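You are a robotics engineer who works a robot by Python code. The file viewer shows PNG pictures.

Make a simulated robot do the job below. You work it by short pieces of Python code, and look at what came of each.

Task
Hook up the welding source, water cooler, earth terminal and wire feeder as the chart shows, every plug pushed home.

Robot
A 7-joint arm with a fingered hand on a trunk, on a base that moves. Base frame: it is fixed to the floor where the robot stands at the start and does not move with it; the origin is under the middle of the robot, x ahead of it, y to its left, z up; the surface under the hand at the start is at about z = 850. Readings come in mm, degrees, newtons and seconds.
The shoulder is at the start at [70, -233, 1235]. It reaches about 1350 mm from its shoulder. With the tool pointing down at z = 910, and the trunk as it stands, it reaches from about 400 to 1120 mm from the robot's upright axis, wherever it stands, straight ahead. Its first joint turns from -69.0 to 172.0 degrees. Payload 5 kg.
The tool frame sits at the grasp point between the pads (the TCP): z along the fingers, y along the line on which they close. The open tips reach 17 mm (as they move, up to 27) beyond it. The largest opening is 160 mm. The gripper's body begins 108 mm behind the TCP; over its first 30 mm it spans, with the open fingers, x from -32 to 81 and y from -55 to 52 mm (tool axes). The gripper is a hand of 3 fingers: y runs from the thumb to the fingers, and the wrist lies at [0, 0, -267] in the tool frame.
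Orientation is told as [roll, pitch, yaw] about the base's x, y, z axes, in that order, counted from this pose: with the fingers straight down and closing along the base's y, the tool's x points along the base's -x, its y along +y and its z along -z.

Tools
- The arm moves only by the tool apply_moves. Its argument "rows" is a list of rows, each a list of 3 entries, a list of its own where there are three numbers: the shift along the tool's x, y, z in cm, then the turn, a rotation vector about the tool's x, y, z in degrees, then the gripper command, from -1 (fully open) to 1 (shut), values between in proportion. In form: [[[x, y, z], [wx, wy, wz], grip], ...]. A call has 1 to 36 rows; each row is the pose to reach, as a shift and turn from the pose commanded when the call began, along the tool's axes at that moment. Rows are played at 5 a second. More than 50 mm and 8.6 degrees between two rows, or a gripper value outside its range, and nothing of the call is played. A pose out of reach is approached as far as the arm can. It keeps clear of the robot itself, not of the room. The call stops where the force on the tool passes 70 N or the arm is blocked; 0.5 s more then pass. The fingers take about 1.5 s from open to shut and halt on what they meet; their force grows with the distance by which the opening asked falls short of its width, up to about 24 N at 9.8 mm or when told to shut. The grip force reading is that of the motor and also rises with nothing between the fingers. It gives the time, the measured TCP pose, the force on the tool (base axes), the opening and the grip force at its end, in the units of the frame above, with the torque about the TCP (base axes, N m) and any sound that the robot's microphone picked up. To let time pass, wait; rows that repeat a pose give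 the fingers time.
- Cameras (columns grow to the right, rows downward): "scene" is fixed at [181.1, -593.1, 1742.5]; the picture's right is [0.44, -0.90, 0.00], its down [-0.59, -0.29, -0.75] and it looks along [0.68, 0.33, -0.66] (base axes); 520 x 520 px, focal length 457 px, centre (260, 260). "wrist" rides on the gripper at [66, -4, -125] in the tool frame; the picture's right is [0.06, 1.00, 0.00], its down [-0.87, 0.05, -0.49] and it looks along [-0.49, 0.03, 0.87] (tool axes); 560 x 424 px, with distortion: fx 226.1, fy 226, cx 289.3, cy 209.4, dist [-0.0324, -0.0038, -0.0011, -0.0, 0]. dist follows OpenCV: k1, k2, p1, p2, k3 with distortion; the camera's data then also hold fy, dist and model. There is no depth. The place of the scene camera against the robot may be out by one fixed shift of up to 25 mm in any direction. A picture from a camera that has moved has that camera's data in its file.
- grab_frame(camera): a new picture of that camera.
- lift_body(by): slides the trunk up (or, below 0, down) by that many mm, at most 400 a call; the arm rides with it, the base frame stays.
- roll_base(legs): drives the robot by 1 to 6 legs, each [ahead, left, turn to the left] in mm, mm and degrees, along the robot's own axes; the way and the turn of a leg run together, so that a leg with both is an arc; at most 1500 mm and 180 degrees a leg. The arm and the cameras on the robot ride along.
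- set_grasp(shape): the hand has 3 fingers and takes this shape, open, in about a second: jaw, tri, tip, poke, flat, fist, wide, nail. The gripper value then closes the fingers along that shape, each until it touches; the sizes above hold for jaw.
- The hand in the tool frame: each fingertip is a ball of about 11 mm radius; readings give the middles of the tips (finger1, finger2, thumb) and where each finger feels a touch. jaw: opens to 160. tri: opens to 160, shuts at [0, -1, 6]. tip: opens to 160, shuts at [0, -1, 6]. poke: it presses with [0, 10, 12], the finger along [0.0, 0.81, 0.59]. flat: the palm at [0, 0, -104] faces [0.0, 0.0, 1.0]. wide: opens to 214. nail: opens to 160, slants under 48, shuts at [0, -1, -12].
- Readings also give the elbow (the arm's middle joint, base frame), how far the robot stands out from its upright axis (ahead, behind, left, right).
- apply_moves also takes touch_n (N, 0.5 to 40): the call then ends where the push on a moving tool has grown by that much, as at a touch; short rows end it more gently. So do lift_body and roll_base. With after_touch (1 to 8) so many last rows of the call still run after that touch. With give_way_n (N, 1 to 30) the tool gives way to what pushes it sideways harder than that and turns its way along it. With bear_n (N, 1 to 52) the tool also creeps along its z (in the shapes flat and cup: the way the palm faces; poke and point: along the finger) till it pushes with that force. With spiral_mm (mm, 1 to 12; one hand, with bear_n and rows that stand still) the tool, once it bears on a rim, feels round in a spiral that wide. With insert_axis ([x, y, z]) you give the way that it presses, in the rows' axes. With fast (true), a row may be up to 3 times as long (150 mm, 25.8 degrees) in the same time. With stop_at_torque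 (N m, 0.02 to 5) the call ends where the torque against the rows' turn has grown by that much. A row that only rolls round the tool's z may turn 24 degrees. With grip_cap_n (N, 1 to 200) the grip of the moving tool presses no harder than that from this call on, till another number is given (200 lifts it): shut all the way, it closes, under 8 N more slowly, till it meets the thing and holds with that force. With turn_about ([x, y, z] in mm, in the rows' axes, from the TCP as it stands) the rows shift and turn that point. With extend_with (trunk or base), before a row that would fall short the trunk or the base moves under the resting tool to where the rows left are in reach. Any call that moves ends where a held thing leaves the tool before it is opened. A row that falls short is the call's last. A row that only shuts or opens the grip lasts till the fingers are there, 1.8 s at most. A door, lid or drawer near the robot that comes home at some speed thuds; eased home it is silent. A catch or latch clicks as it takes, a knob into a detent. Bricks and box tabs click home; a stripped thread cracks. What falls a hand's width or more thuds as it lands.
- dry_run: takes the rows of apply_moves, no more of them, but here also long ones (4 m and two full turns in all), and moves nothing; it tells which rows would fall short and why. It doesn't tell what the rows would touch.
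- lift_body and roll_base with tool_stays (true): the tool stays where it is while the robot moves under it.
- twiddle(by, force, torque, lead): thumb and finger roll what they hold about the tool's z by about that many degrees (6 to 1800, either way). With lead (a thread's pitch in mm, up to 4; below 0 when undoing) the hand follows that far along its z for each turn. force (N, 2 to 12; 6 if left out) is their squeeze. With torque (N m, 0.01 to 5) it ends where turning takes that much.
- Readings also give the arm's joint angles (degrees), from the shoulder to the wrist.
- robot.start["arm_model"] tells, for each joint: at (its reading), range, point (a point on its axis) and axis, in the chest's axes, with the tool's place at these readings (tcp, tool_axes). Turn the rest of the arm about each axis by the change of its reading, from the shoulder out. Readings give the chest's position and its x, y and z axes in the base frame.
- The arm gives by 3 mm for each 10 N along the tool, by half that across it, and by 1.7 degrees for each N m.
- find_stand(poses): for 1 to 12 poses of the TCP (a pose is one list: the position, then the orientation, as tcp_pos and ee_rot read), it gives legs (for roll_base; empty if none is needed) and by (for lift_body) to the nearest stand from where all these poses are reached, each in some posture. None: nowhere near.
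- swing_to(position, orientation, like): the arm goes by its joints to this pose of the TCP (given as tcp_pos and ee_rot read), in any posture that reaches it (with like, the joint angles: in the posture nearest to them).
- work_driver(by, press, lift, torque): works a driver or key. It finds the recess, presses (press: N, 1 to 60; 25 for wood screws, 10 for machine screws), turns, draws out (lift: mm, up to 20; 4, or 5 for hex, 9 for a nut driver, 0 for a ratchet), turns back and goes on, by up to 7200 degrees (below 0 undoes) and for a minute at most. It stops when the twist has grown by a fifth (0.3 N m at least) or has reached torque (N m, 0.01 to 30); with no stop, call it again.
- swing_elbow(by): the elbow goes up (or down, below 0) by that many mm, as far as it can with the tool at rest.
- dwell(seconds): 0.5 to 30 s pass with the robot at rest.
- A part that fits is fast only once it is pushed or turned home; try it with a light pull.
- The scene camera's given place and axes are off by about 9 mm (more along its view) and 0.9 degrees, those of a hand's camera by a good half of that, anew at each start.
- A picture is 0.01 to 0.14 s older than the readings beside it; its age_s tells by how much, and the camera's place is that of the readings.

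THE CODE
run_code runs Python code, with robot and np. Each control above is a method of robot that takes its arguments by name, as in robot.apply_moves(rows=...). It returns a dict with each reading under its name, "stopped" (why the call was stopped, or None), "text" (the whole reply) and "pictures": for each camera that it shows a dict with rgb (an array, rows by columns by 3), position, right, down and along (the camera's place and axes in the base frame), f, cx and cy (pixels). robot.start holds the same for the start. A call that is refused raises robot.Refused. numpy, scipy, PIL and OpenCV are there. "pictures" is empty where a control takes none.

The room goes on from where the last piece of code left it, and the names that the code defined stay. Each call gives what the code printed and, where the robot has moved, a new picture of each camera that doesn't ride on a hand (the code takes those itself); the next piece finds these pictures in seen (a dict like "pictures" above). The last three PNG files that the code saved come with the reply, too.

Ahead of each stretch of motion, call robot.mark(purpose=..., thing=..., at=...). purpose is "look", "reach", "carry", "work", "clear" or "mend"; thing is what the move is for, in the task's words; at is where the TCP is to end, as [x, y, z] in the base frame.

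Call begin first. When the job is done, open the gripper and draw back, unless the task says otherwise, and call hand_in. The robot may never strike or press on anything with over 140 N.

Request:
begin()

```text
The code runs in /workdir/runs/start0.
clock: 0.0
tcp_pos: [686.9, 103.6, 1316.5]
ee_rot: [0.1, 0.0, 0.0]
ft_force: [0.2, 0.7, 0.7]
wrist_torque: [-0.02, -0.02, 0.01]
opening: 159.8
gripper_force: 0.0
shape: jaw
fingertips: [[15.0, 90.4, 7.1], [-15.1, 89.8, 7.4], [-0.5, -91.9, 4.7]]
joint angles: [138.9, 7.3, -107.2, 87.7, -83.7, 48.5, 75.4]
elbow: [446.7, -268.3, 1651.8]
trunk travel left (down, up): [-625.0, 315.0]
robot x, y, heading: [-2.8, -2.3, -0.2]
stands out: [748.0, 280.0, 280.0, 355.0]
chest position: [5.5, -2.4, 1234.5]
chest axes: [[1.0, 0.0, -0.0042], [0.0, 1.0, 0.0016], [0.0042, -0.0016, 1.0]]
at 0 s; pictures: scene
```

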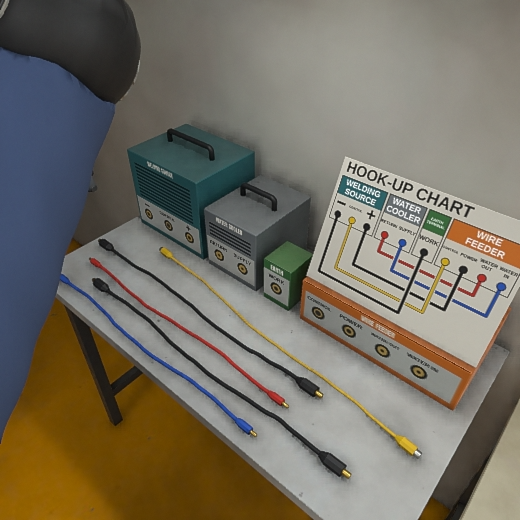

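```python
from PIL import Image
import cv2
print(robot.start.keys())
print(robot.start['arm_model'])
s=robot.grab_frame(camera='scene'); w=robot.grab_frame(camera='wrist')
print(s['text']);print(w['text'])
S=s['pictures']['scene'];W=w['pictures']['wrist']
print({k:v for k,v in S.items() if k!='rgb'});print({k:v for k,v in W.items() if k!='rgb'})
Image.fromarray(S['rgb']).resize((1560,1560),Image.LANCZOS).save('s.png')
Image.fromarray(W['rgb']).resize((1680,1272),Image.LANCZOS).save('w.png')
Image.fromarray(S['rgb']).crop((290,140,520,420)).resize((1150,1400),Image.LANCZOS).save('c.png')
```

```text
dict_keys(['stopped', 'text', 'clock', 'tcp_pos', 'ee_rot', 'ft_force', 'wrist_torque', 'opening', 'gripper_force', 'shape', 'fingertips', 'joint angles', 'elbow', 'trunk travel left (down, up)', 'robot x, y, heading', 'stands out', 'chest position', 'chest axes', 'pictures', 'arm_model'])
{'at': [138.88, 7.31, -107.24, 87.65, -83.67, 48.47, 75.45], 'range': [[-66.0, 170.0], [-23.0, 147.0], [-147.0, 147.0], [2.0, 144.0], [-84.0, 84.0], [-115.0, 115.0], [-172.0, 172.0]], 'point': [[64.9, -143.3, 1.0], [64.9, -231.2, 1.2], [174.2, -252.5, 127.6], [440.9, -266.3, 418.5], [604.8, 126.7, 416.1], [673.6, 108.8, 354.2], [674.0, 108.7, 299.2]], 'axis': [[0.0, -1.0, 0.0016], [0.7561, -0.0011, -0.6545], [0.6492, -0.1261, 0.7501], [-0.6974, 0.295, 0.6531], [0.6362, -0.1648, 0.7537], [0.2512, 0.9679, -0.0003], [0.0075, -0.0023, -1.0]], 'slides': [False, False, False, False, False, False, False], 'tcp': [675.6, 108.2, 87.5], 'tool_axes': [[-1.0, -0.0001, -0.0075], [-0.0001, 1.0, -0.0023], [0.0075, -0.0023, -1.0]]}
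taken
taken
{'position': array([ 181.1, -593.1, 1742.5]), 'right': array([ 0.4362, -0.8999,  0.    ]), 'down': array([-0.5941, -0.2879, -0.7511]), 'along': array([ 0.6759,  0.3276, -0.6602]), 'f': 457.1, 'cx': 260.0, 'cy': 260.0, 'age_s': 0.034}
{'position': array([ 620.5,  100.2, 1441.3]), 'right': array([-0.0634,  0.998 , -0.0024]), 'down': array([0.8693, 0.0563, 0.491 ]), 'along': array([ 0.4901,  0.029 , -0.8712]), 'f': 226.1, 'cx': 289.3, 'cy': 209.4, 'fy': 226.0, 'dist': array([-0.0324, -0.0038, -0.0011, -0.    ,  0.    ]), 'model': 'radial', 'age_s': 0.044}
at 0 s; pictures: s.png, w.png, c.png
```

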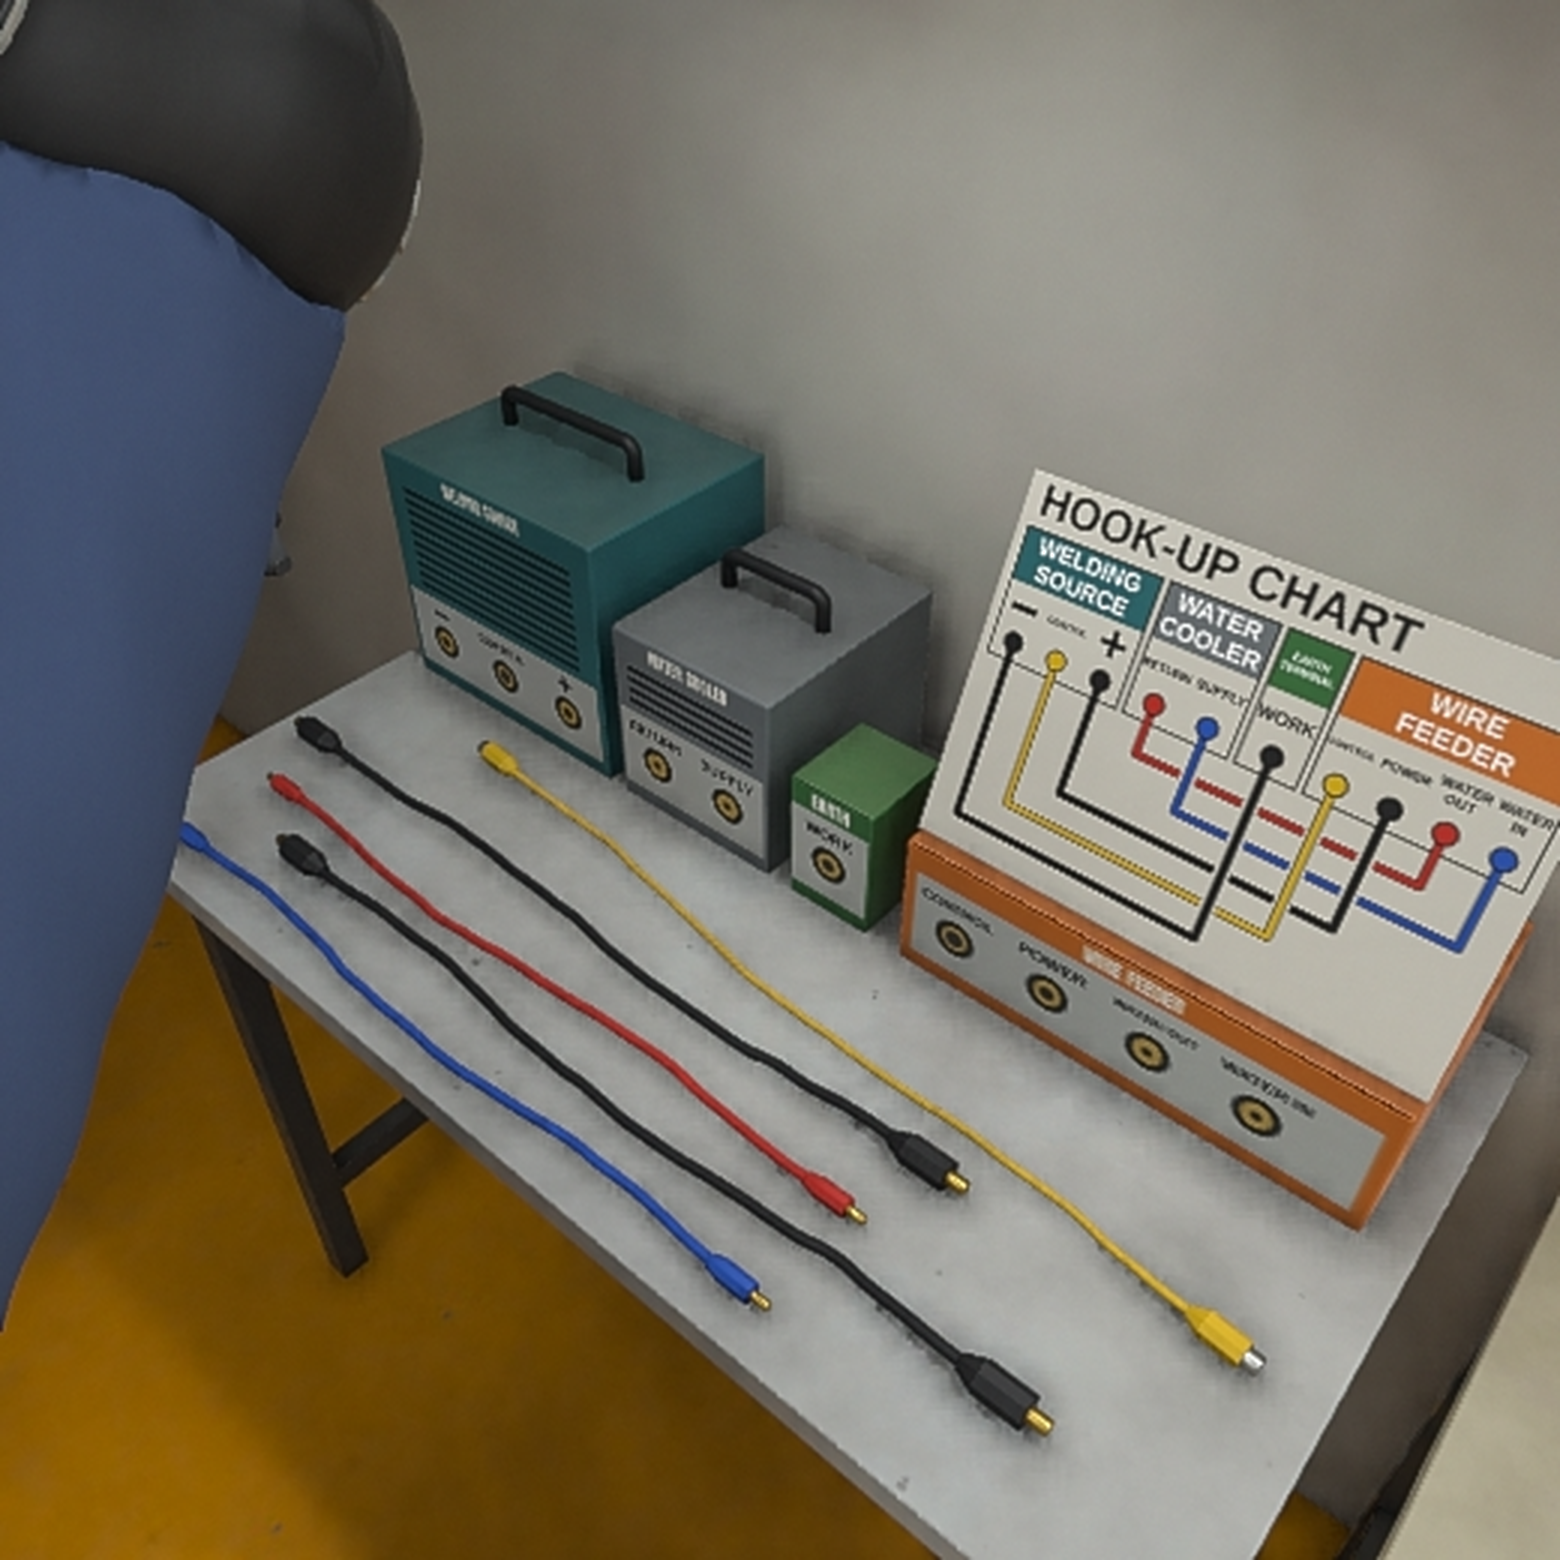

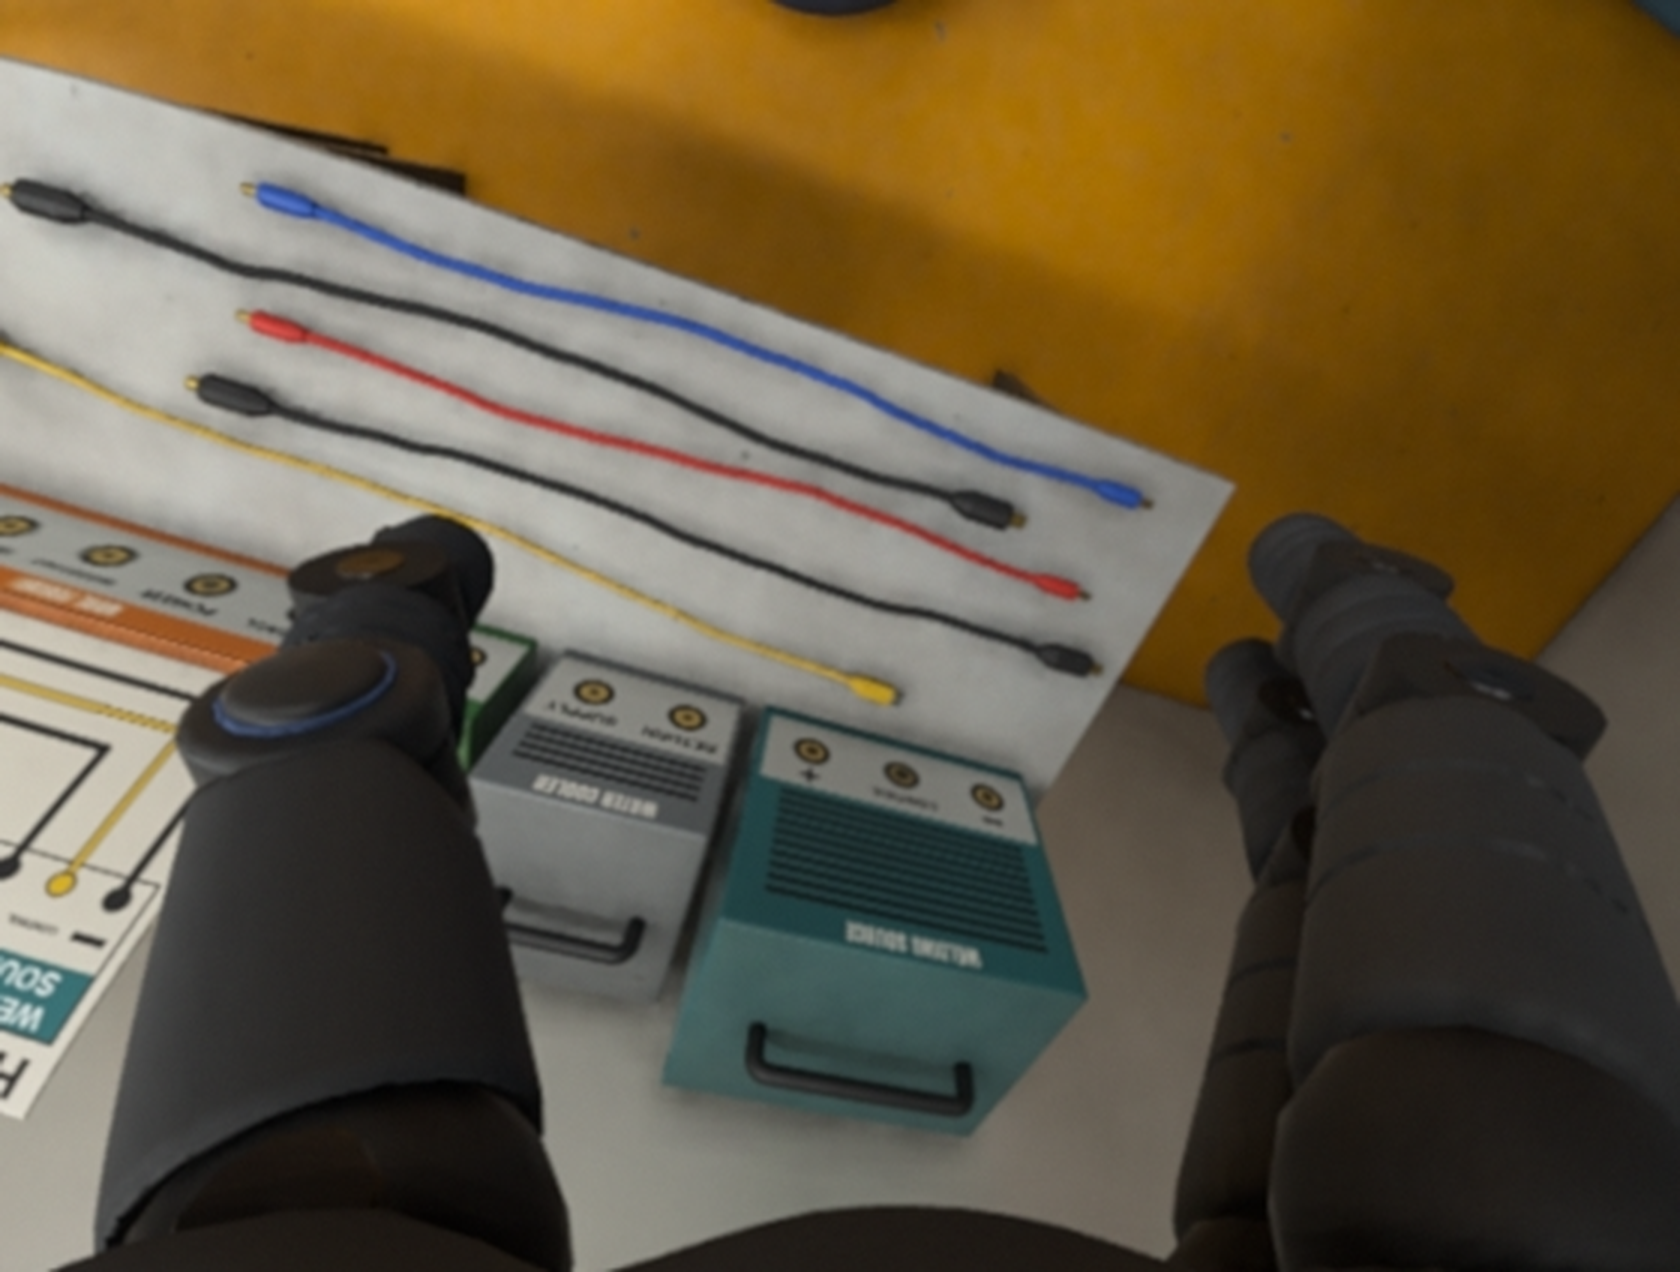

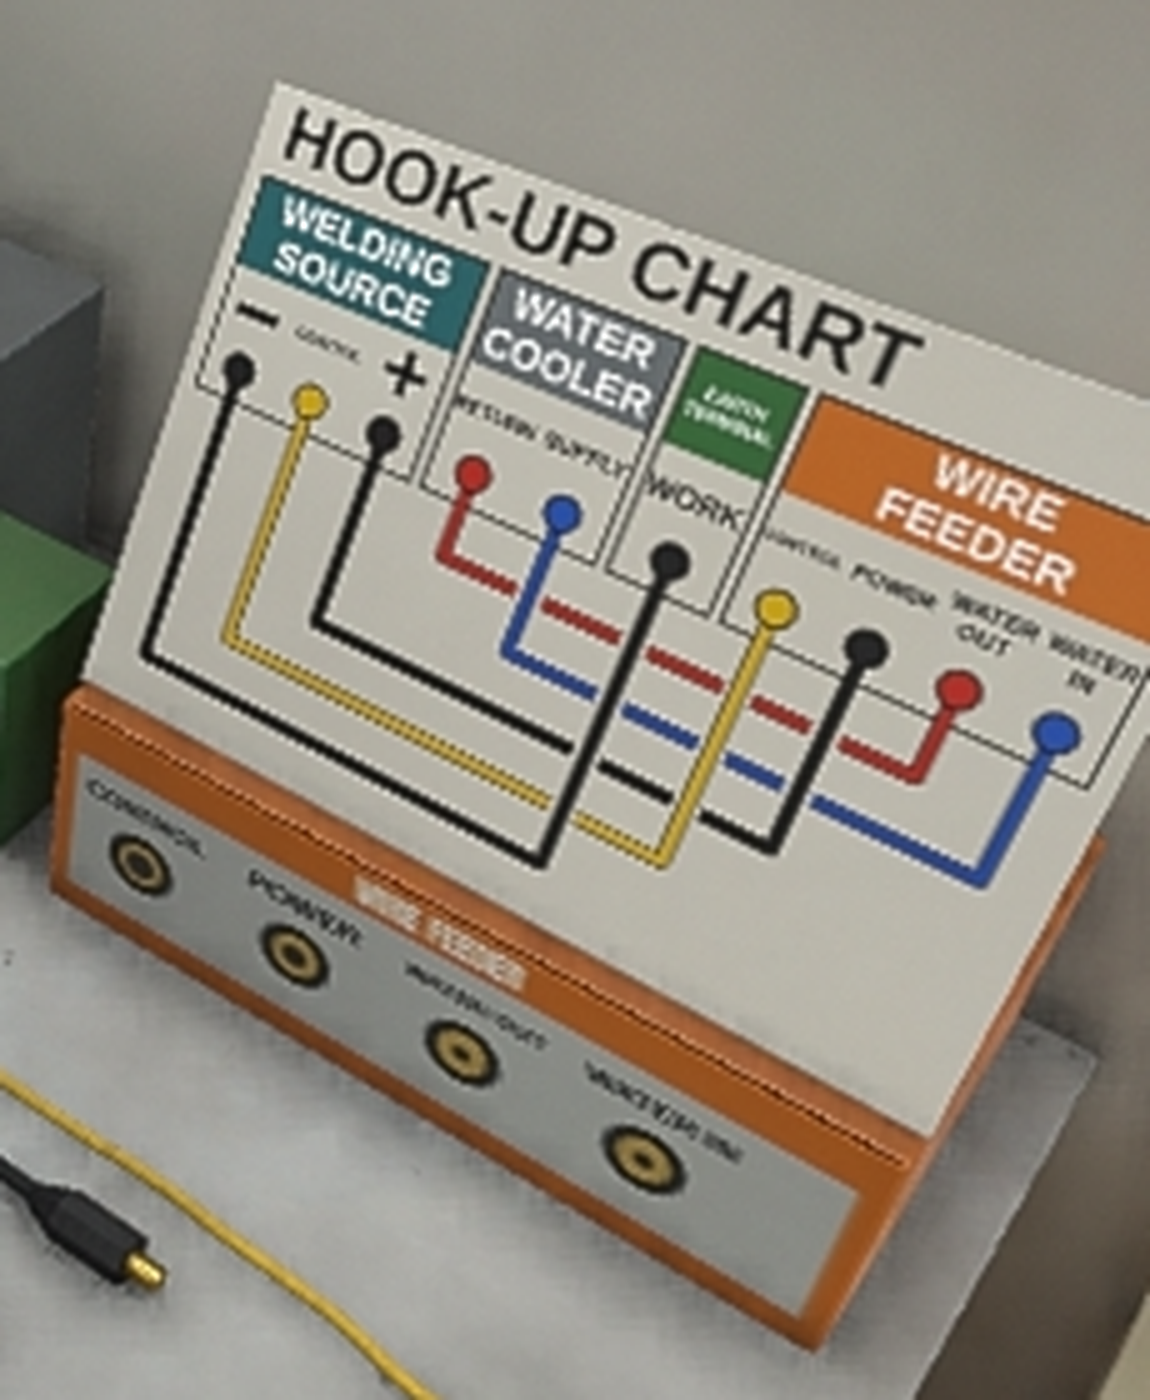

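```python
from scipy.spatial.transform import Rotation as Rot
np.set_printoptions(precision=1,suppress=True,linewidth=150)
def ray(P,u,v):
    if 'dist' in P:
        K=np.array([[P['f'],0,P['cx']],[0,P['fy'],P['cy']],[0,0,1.]])
        x,y=cv2.undistortPoints(np.array([[[u,v]]],float),K,np.array(P['dist'],float))[0,0]
    else: x,y=(u-P['cx'])/P['f'],(v-P['cy'])/P['f']
    d=x*P['right']+y*P['down']+P['along']
    return np.array(P['position'],float),d/np.linalg.norm(d)
def proj(P,X):
    X=np.atleast_2d(np.array(X,float))-P['position']
    c=np.stack([X@P['right'],X@P['down'],X@P['along']],1)
    x,y=c[:,0]/c[:,2],c[:,1]/c[:,2]
    if 'dist' in P:
        k1,k2,p1,p2,k3=P['dist'];r2=x*x+y*y;f=1+k1*r2+k2*r2*r2+k3*r2**3
        x,y=x*f+2*p1*x*y+p2*(r2+2*x*x),y*f+p1*(r2+2*y*y)+2*p2*x*y
    return np.stack([P['f']*x+P['cx'],P.get('fy',P['f'])*y+P['cy']],1).squeeze()
def onz(P,u,v,z):
    o,d=ray(P,u,v);return o+d*(z-o[2])/d[2]
def tri(obs):
    A=np.zeros((3,3));b=np.zeros(3);rs=[]
    for P,u,v in obs:
        o,d=ray(P,u,v);M=np.eye(3)-np.outer(d,d);A+=M;b+=M@o;rs.append((o,M))
    X=np.linalg.solve(A,b);return X,[round(float(np.linalg.norm(M@(X-o))),1) for o,M in rs]
S0,W0=S,W
def d3(p): return ((p[0]+.5)/3-.5,(p[1]+.5)/3-.5)
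pts={'minus':((447,641),(986,797)),'ctl':((505,676),(900,774)),'plus':((568,712),(811,751)),'ret':((657,765),(686,717)),'sup':((727,805),(593,692)),
'power':((1047,993),(209,585)),'wout':((1147,1052),(108,555)),'win':((1256,1115),(10,527)),
'b1R':((927,1163),(225,392)),'redR':((830,1195),(274,325)),'blueR':((735,1280),(282,198)),'b2R':((1000,1395),(42,200)),
'yL':((497,757),(876,691)),'b1L':((317,735),(1070,659)),'redL':((285,787),(1060,585)),'b2L':((300,853),(988,510)),
'srcTL':((383,451),(1087,993)),'srcTR':((588,548),(718,917)),'srcBR':((612,775),(765,707))}
for k,(a,b) in pts.items():
    print(k,*tri([(S0,*d3(a)),(W0,*d3(b))]), onz(S0,*d3(a),860), onz(W0,*d3(b),860))
Image.fromarray(S0['rgb']).crop((40,190,300,400)).resize((1560,1260),Image.BICUBIC).save('s.png')
Image.fromarray(S0['rgb']).crop((220,300,480,510)).resize((1560,1260),Image.BICUBIC).save('c.png')
```

```text
minus [1124.8  260.9  882.6] [10.3, 10.3] [1134.4  278.3  860. ] [1159.5  267.6  860. ]
ctl [1094.3  164.   887.3] [9.9, 9.9] [1108.9  184.1  860. ] [1131.3  166.1  860. ]
plus [1067.7   69.6  890.3] [9.2, 9.2] [1085.8   90.1  860. ] [1104.8   65.9  860. ]
ret [1029.8  -54.9  895.2] [8.6, 8.6] [1052.7  -34.5  860. ] [1067.5  -68.2  860. ]
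sup [1004.9 -142.8  897.8] [7.7, 7.7] [1030.8 -123.9  860. ] [1041.6 -163.6  860. ]
power [ 908.  -477.   907.4] [5.9, 5.9] [ 941.2 -469.7  860. ] [ 940.6 -533.7  860. ]
wout [ 883.3 -562.5  909.2] [5.2, 5.2] [ 917.7 -559.8  860. ] [ 913.7 -629.3  860. ]
win [ 860.  -647.7  911.4] [5.0, 5.0] [ 895.2 -649.9  860. ] [ 888.9 -726.2  860. ]
b1R [ 749.3 -440.   860.6] [3.0, 3.0] [ 746.3 -439.2  860. ] [ 752.2 -442.8  860. ]
redR [ 696.2 -384.4  853.2] [1.5, 1.5] [ 690.7 -385.6  860. ] [ 696.7 -379.9  860. ]
blueR [ 605.9 -351.2  850.7] [0.4, 0.4] [ 601.9 -353.9  860. ] [ 605.7 -343.8  860. ]
b2R [ 605.7 -545.   862.8] [1.3, 1.3] [ 605.8 -544.4  860. ] [ 606.7 -549.1  860. ]
yL [1026.2  134.7  837.1] [8.6, 8.6] [993.9 114.8 860. ] [1020.5  131.6  860. ]
b1L [988.1 342.8 816.5] [6.4, 6.4] [943.  298.8 860. ] [969.  324.6 860. ]
redL [902.3 312.8 819.6] [3.9, 3.9] [866.8 273.9 860. ] [887.7 297.8 860. ]
b2L [825.8 225.7 829.6] [3.0, 3.0] [801.3 199.2 860. ] [818.3 218.3 860. ]
srcTL [1141.5  314.7 1092.6] [12.6, 12.6] [1455.3  618.2  860. ] [1527.9  471.   860. ]
srcTR [1051.5   15.2 1105.6] [8.9, 8.9] [1366.6  240.7  860. ] [1392.4  -50.2  860. ]
srcBR [1055.2   15.4  836.2] [9.0, 9.0] [1020.4   -2.3  860. ] [1048.6   16.2  860. ]
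at 0 s; pictures: s.png, c.png
```

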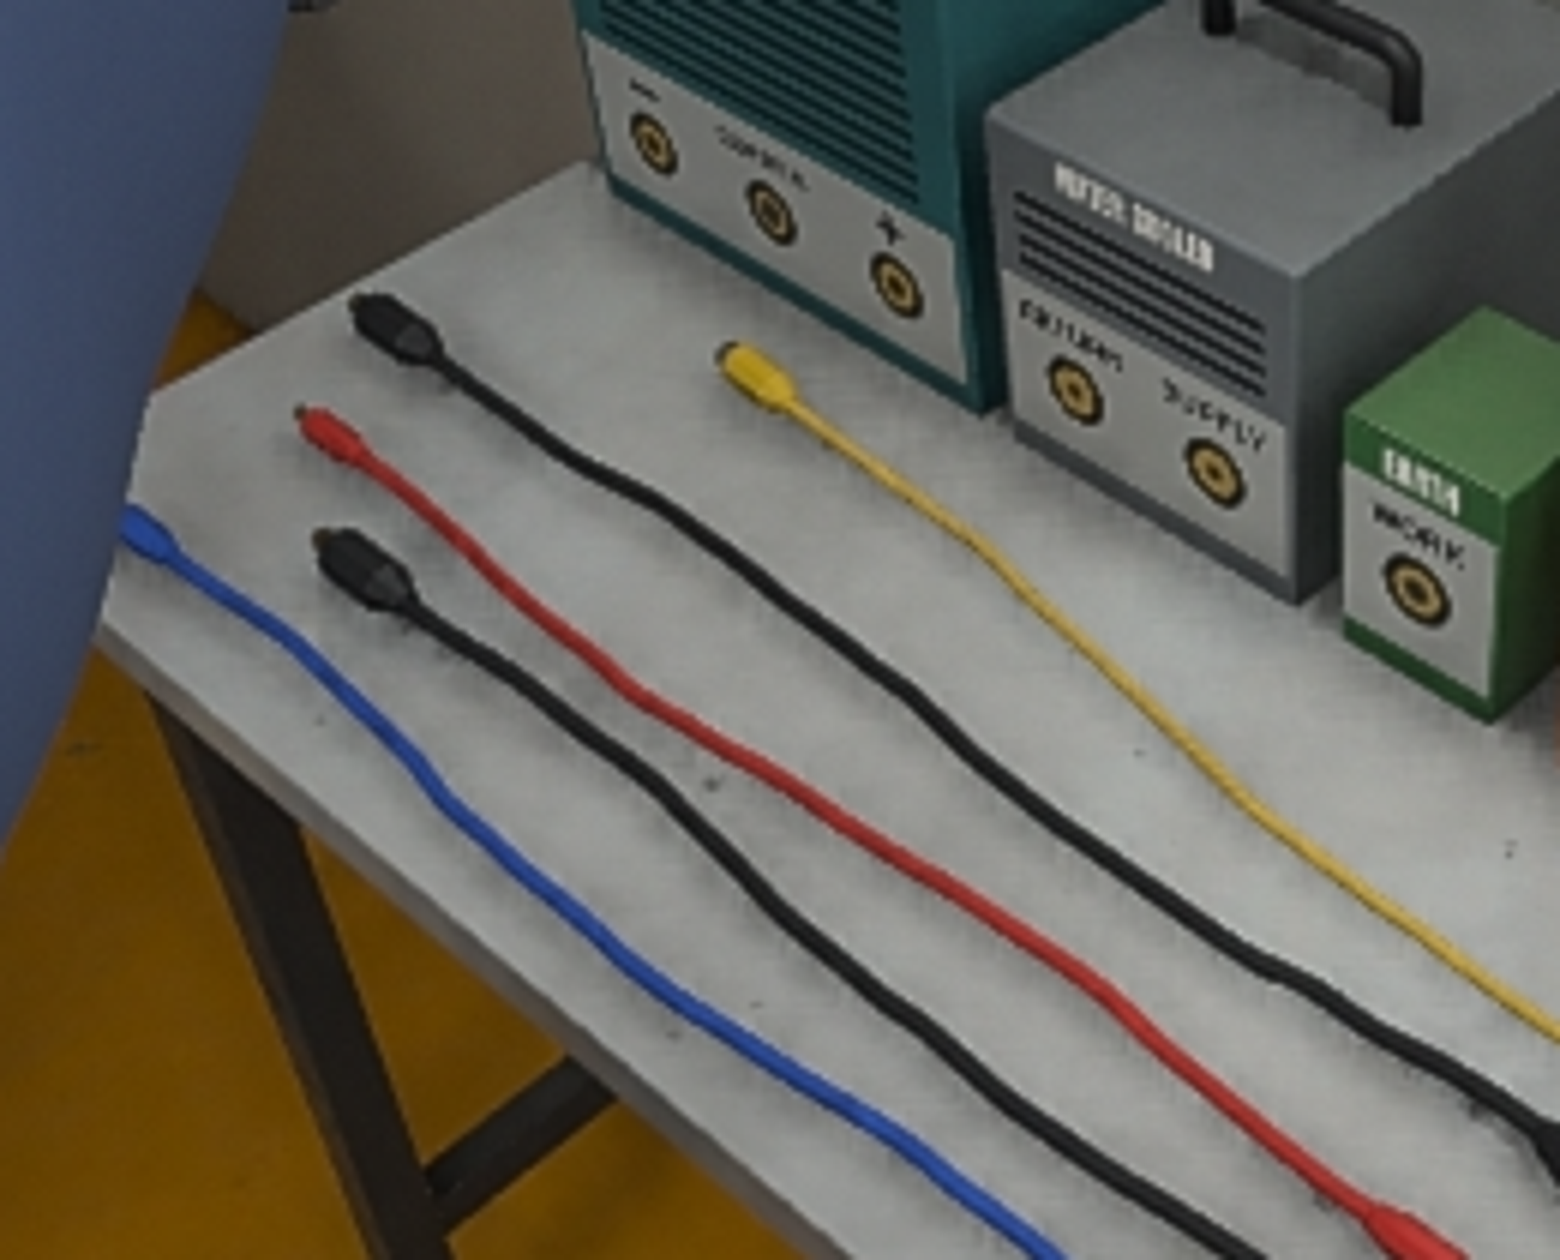

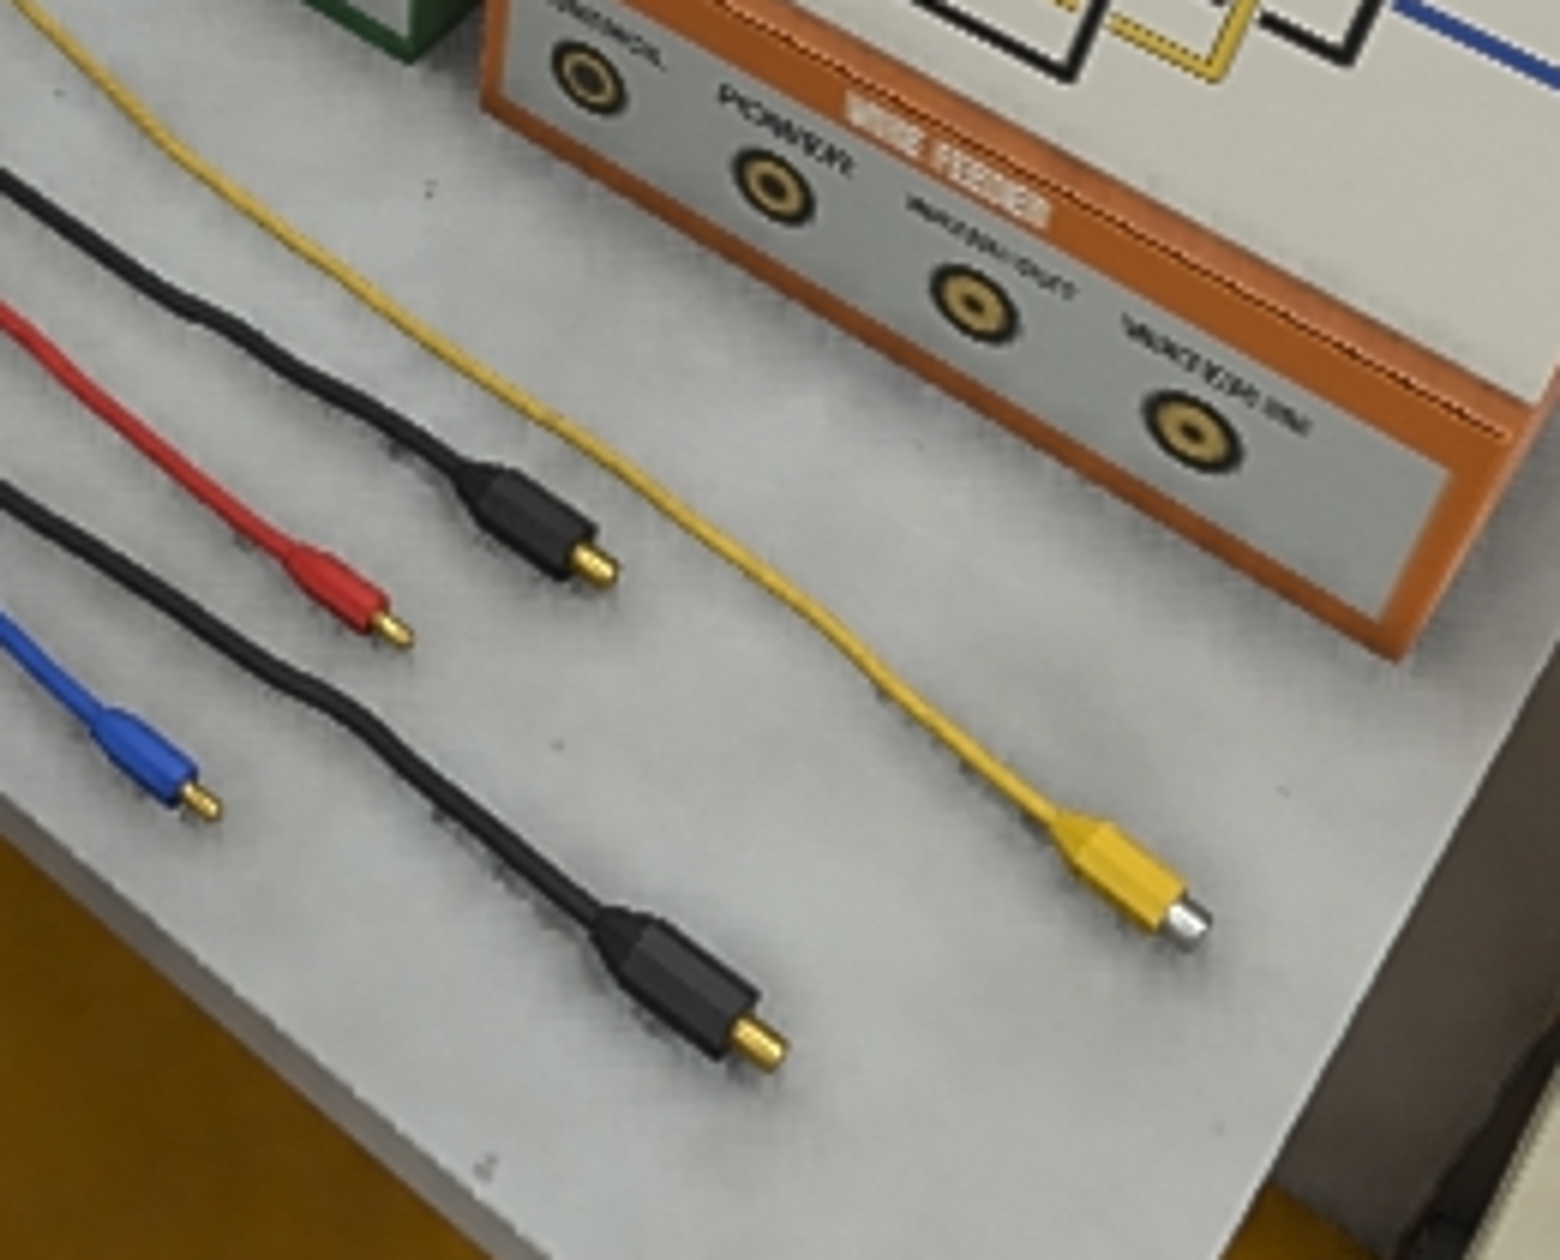

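```python
from scipy.optimize import least_squares
def adj(P,dp,dr):
    # dp, dr in camera axes
    A=np.stack([P['right'],P['down'],P['along']],1).astype(float)
    U,_,Vt=np.linalg.svd(A);A=U@Vt
    Q=dict(P);Q['position']=np.array(P['position'],float)+A@dp
    B=A@Rot.from_rotvec(np.radians(dr)).as_matrix()
    Q['right'],Q['down'],Q['along']=B[:,0],B[:,1],B[:,2];return Q
def crop(P,c,r,k=8,name=None,marks=None):
    im=Image.fromarray(P['rgb']);x0,y0=int(c[0]-r),int(c[1]-r)
    a=np.array(im.crop((x0,y0,x0+2*r,y0+2*r)).resize((2*r*k,2*r*k),Image.BICUBIC))
    if marks is not None:
        for m in np.atleast_2d(marks):
            cv2.drawMarker(a,(int(round((m[0]-x0+.5)*k-.5)),int(round((m[1]-y0+.5)*k-.5))),(0,255,0),cv2.MARKER_CROSS,8,1)
    if name: Image.fromarray(a).save(name)
    return a
def ringc(P,c,r):
    # centre of the dark outer ring of a socket
    k=8;a=crop(P,c,r,k).astype(float);x0,y0=int(c[0]-r),int(c[1]-r)
    yel=(a[...,0]+a[...,1])/2-a[...,2]
    m=(yel>0.5*(np.percentile(yel,99)+np.median(yel))).astype(np.uint8)
    n,lab,st,ce=cv2.connectedComponentsWithStats(m)
    i=1+np.argmin([np.linalg.norm(ce[j]-r*k)+ (1e3 if st[j,4]<200 else 0) for j in range(1,n)])
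    h=cv2.convexHull(np.argwhere(lab==i)[:,::-1].astype(np.int32));M=cv2.moments(h)
    return np.array([(M['m10']/M['m00']+.5)/k-.5+x0,(M['m01']/M['m00']+.5)/k-.5+y0])
sockS={'minus':(447,641),'ctl':(505,676),'plus':(568,712),'ret':(657,765),'sup':(727,805),'work':(828,864),'fctl':(954,938),'power':(1047,993),'wout':(1147,1052),'win':(1256,1115)}
sockW={k:pts[k][1] for k in ['minus','ctl','plus','ret','sup','power','wout']}
oS={k:ringc(S0,d3(v),8) for k,v in sockS.items()}
oW={k:ringc(W0,d3(v),8) for k,v in sockW.items()}
for k in oS: print(k,oS[k]-d3(sockS[k]), oW[k]-d3(sockW[k]) if k in oW else '')
names=list(oS)
oth={'b1R':((927,1163),(225,392),864),'redR':((830,1195),(274,325),860),'blueR':((735,1280),(282,198),860),'b2R':((1000,1395),(42,200),864),
'yL':((497,757),(876,691),862),'b1L':((317,735),(1068,659),864),'redL':((285,787),(1060,585),860),'b2L':((300,853),(986,510),864),
'srcTL':((383,451),(1087,993),None),'srcTR':((588,548),(718,917),None),'srcBR':((612,775),(765,707),850),'spot':((477,961),(745,455),850),
'srcBack':((765,457),(664,1083),None),'srcBackL':((560,372),(970,1136),None),'coolTL':((613,627),(706,836),None)}
def res(x):
    Sa=adj(S0,x[0:3],x[3:6]);Wa=adj(W0,x[6:9],x[9:12]);r=[x[0:3]/15,x[3:6]/.7,x[6:9]/3,x[9:12]/.4,[x[13]/4]]
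    X=x[14:].reshape(-1,3)
    for i,k in enumerate(names):
        r.append((proj(Sa,X[i])-oS[k])/.3)
        if k in oW:r.append((proj(Wa,X[i])-oW[k])/.3)
        r.append([(X[i,2]-x[12])/.5])
    for j,(k,(a,b,z)) in enumerate(oth.items()):
        Y=X[len(names)+j];r+=[(proj(Sa,Y)-d3(a))/.8,(proj(Wa,Y)-d3(b))/.8]
        if z:r.append([(Y[2]-z-x[13])/2])
    return np.concatenate(r)
X0=[onz(S0,*oS[k],905) for k in names]+[tri([(S0,*d3(a)),(W0,*d3(b))])[0] for a,b,z in oth.values()]
sol=least_squares(res,np.r_[np.zeros(12),905,0,np.ravel(X0)])
x=sol.x;print(np.round(x[:14],2).tolist(),sol.cost)
Sa=adj(S0,x[0:3],x[3:6]);Wa=adj(W0,x[6:9],x[9:12]);calS=x[:6].copy();calW=x[6:12].copy()
XX=dict(zip(names+list(oth),x[14:].reshape(-1,3)))
A=np.array([XX[k] for k in names]);p=np.polyfit(A[:,1],A[:,0],1);ang=-np.degrees(np.arctan(p[0]));print(ang)
nv=np.array([np.cos(np.radians(ang)),np.sin(np.radians(ang)),0]);uv=np.array([-nv[1],nv[0],0])
def tf(X):return np.array([X@nv,X@uv,X[2]])
for k,v in XX.items():print(k,v,tf(v))
for nm,p_ in {'cornerFL':(1235,485),'edge':(0,57)}.items():print(nm,tf(onz(Wa,*d3(p_),850)))
for nm,p_ in {'edgeS':(960,1550),'right':(1260,1550),'backR':(1528,1055),'feedBR':(1360,1230),'feedBL':(902,952)}.items():print(nm,tf(onz(Sa,*d3(p_),850)))
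```

```text
minus [-0.1  0.1] [0.3 0.1]
ctl [0.2 0.1] [0.3 0.3]
plus [0.  0.2] [ 0.1 -0. ]
ret [0. 0.] [0.4 0.2]
sup [-0.   0.2] [0.2 0.1]
work [0.1 0.4] 
fctl [0.  0.2] 
power [-0.1 -0. ] [0.3 0. ]
wout [-0.1 -0.2] [0.1 0.2]
win [-0.2  0.2] 
[-14.38, -0.54, -17.87, 0.7, 0.4, 0.12, -0.33, 0.12, 1.21, 0.44, 0.36, -0.16, 910.37, 0.9] 6.213872880545313
-15.071670274021068
minus [1105.2  257.3  910.4] [1000.3  535.8  910.4]
ctl [1080.3  165.   910.4] [1000.2  440.3  910.4]
plus [1055.6   73.6  910.4] [1000.2  345.5  910.4]
ret [1023.   -47.3  910.4] [1000.1  220.3  910.4]
sup [ 999.7 -134.3  910.3] [1000.2  130.3  910.3]
work [ 968.1 -251.2  910.4] [1000.2    9.2  910.4]
fctl [ 933.4 -381.6  910.4] [1000.5 -125.7  910.4]
power [ 909.6 -468.9  910.4] [1000.2 -216.2  910.4]
wout [ 886.1 -555.8  910.4] [1000.2 -306.3  910.4]
win [ 862.6 -642.8  910.4] [1000.1 -396.4  910.4]
b1R [ 749.2 -431.2  865.4] [ 835.6 -221.6  865.4]
redR [ 695.4 -374.9  860.7] [ 769.  -181.1  860.7]
blueR [ 604.9 -341.4  860. ] [ 672.8 -172.4  860. ]
b2R [ 605.8 -537.3  865. ] [ 724.7 -361.3  865. ]
yL [1011.5  135.6  863. ] [941.4 393.9 863. ]
b1L [959.2 323.2 864.8] [842.2 561.5 864.8]
redL [881.9 300.  861.1] [773.5 519.  861.1]
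b2L [811.3 218.6 865.3] [726.5 422.  865.3]
srcTL [1125.9  311.6 1111.5] [1006.1  593.7 1111.5]
srcTR [1042.5   21.1 1119.1] [1001.2  291.5 1119.1]
srcBR [1047.8   21.5  851.7] [1006.2  293.2  851.7]
spot [781.5   2.7 850.3] [753.9 205.8 850.3]
srcBack [1278.5  -39.  1114.6] [1244.7  294.8 1114.6]
srcBackL [1356.5  249.7 1115. ] [1244.9  593.9 1115. ]
coolTL [1037.1   -1.8 1046.8] [1001.9  267.9 1046.8]
cornerFL [635.3 628.8 850. ]
edge [ 633.  -407.5  850. ]
edgeS [ 634.6 -393.4  850. ]
right [ 754.4 -533.1  850. ]
backR [1251.4 -530.9  850. ]
feedBR [1005.9 -490.9  850. ]
feedBL [1006.4  -71.7  850. ]
at 0 s; pictures: none, as the robot has not moved
```

```python
def bf(n,u,z): return n*nv+u*uv+np.array([0,0,z])
def ortho(P,n0,u0,z,hn=40,hu=70,k=6,grid=True):
    # top view at height z; picture up = +n, left = +u
    U,N=np.meshgrid(u0+hu-(np.arange(2*hu*k)+.5)/k,n0+hn-(np.arange(2*hn*k)+.5)/k)
    X=N[...,None]*nv+U[...,None]*uv+np.array([0,0,z])
    q=proj(P,X.reshape(-1,3)).reshape(*U.shape,2).astype(np.float32)
    a=cv2.remap(P['rgb'],q[...,0],q[...,1],cv2.INTER_CUBIC)
    if grid:
        st=10 if k>=3 else 100
        for u in range(int(np.ceil((u0-hu)/st))*st,int(u0+hu),st):
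            c=int((u0+hu-u)*k);cv2.line(a,(c,0),(c,10),(255,0,0),1)
            if u%(2*st)==0:cv2.putText(a,str(u),(c-14,24),0,.4,(255,0,0),1)
        for n in range(int(np.ceil((n0-hn)/st))*st,int(n0+hn),st):
            c=int((n0+hn-n)*k);cv2.line(a,(0,c),(10,c),(255,0,0),1);cv2.putText(a,str(n),(12,c+4),0,.4,(255,0,0),1)
    return a
print(tf(onz(Sa,*d3((1225,1338)),862)))
a=np.vstack([np.hstack([ortho(Sa,725,-360,865),ortho(Sa,888,-440,863)]),np.hstack([ortho(Sa,769,-180,861),ortho(Sa,673,-172,861)])])
Image.fromarray(a).save('s.png')
Image.fromarray(np.vstack([ortho(Sa,830,50,856,220,620,1),ortho(Wa,830,50,856,220,620,1)])).save('c.png')
def Rt(yaw,tilt=0):
    # yaw: heading of the tool's -x (the pin), tilt: fingers lean toward the pin
    return Rot.from_euler('z',yaw,degrees=True).as_matrix()@Rot.from_euler('y',-tilt,degrees=True).as_matrix()@np.diag([-1.,1,-1])
def eul(R): return Rot.from_matrix(R@np.diag([-1.,1,-1])).as_euler('xyz',degrees=True)
def fromeul(e): return Rot.from_euler('xyz',e,degrees=True).as_matrix()@np.diag([-1.,1,-1])
def pose(p,R): return [round(float(v),1) for v in list(p)+list(eul(R))]
P=[pose(bf(941,394,868),Rt(ang+90,8)),pose(bf(842,561,868),Rt(ang+90,8)),pose(bf(675,540,868),Rt(ang+90,8)),
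   pose(bf(888,-440,868),Rt(ang-90,8)),pose(bf(725,-361,868),Rt(ang-90,8)),pose(bf(673,-172,868),Rt(ang-90,8)),
   pose(bf(975,536,916),Rt(ang,8)),pose(bf(975,-396,916),Rt(ang,8))]
print(P);print(robot.find_stand(poses=P)['text'])
```

```text
[ 857.8 -454.9  862. ]
[[1011.1, 135.8, 868.0, 0.0, -8.0, 74.9], [958.9, 322.8, 868.0, 0.0, -8.0, 74.9], [792.2, 345.9, 868.0, 0.0, -8.0, 74.9], [743.0, -655.8, 868.0, 0.0, -8.0, -105.1], [606.2, -537.1, 868.0, 0.0, -8.0, -105.1], [605.1, -341.1, 868.0, 0.0, -8.0, -105.1], [1080.8, 264.0, 916.0, -0.0, -8.0, -15.1], [838.5, -635.9, 916.0, -0.0, -8.0, -15.1]]
legs: [[150.0, 150.0, 0.0]]
by: 0.0
at 0 s; pictures: scene, s.png, c.png
```

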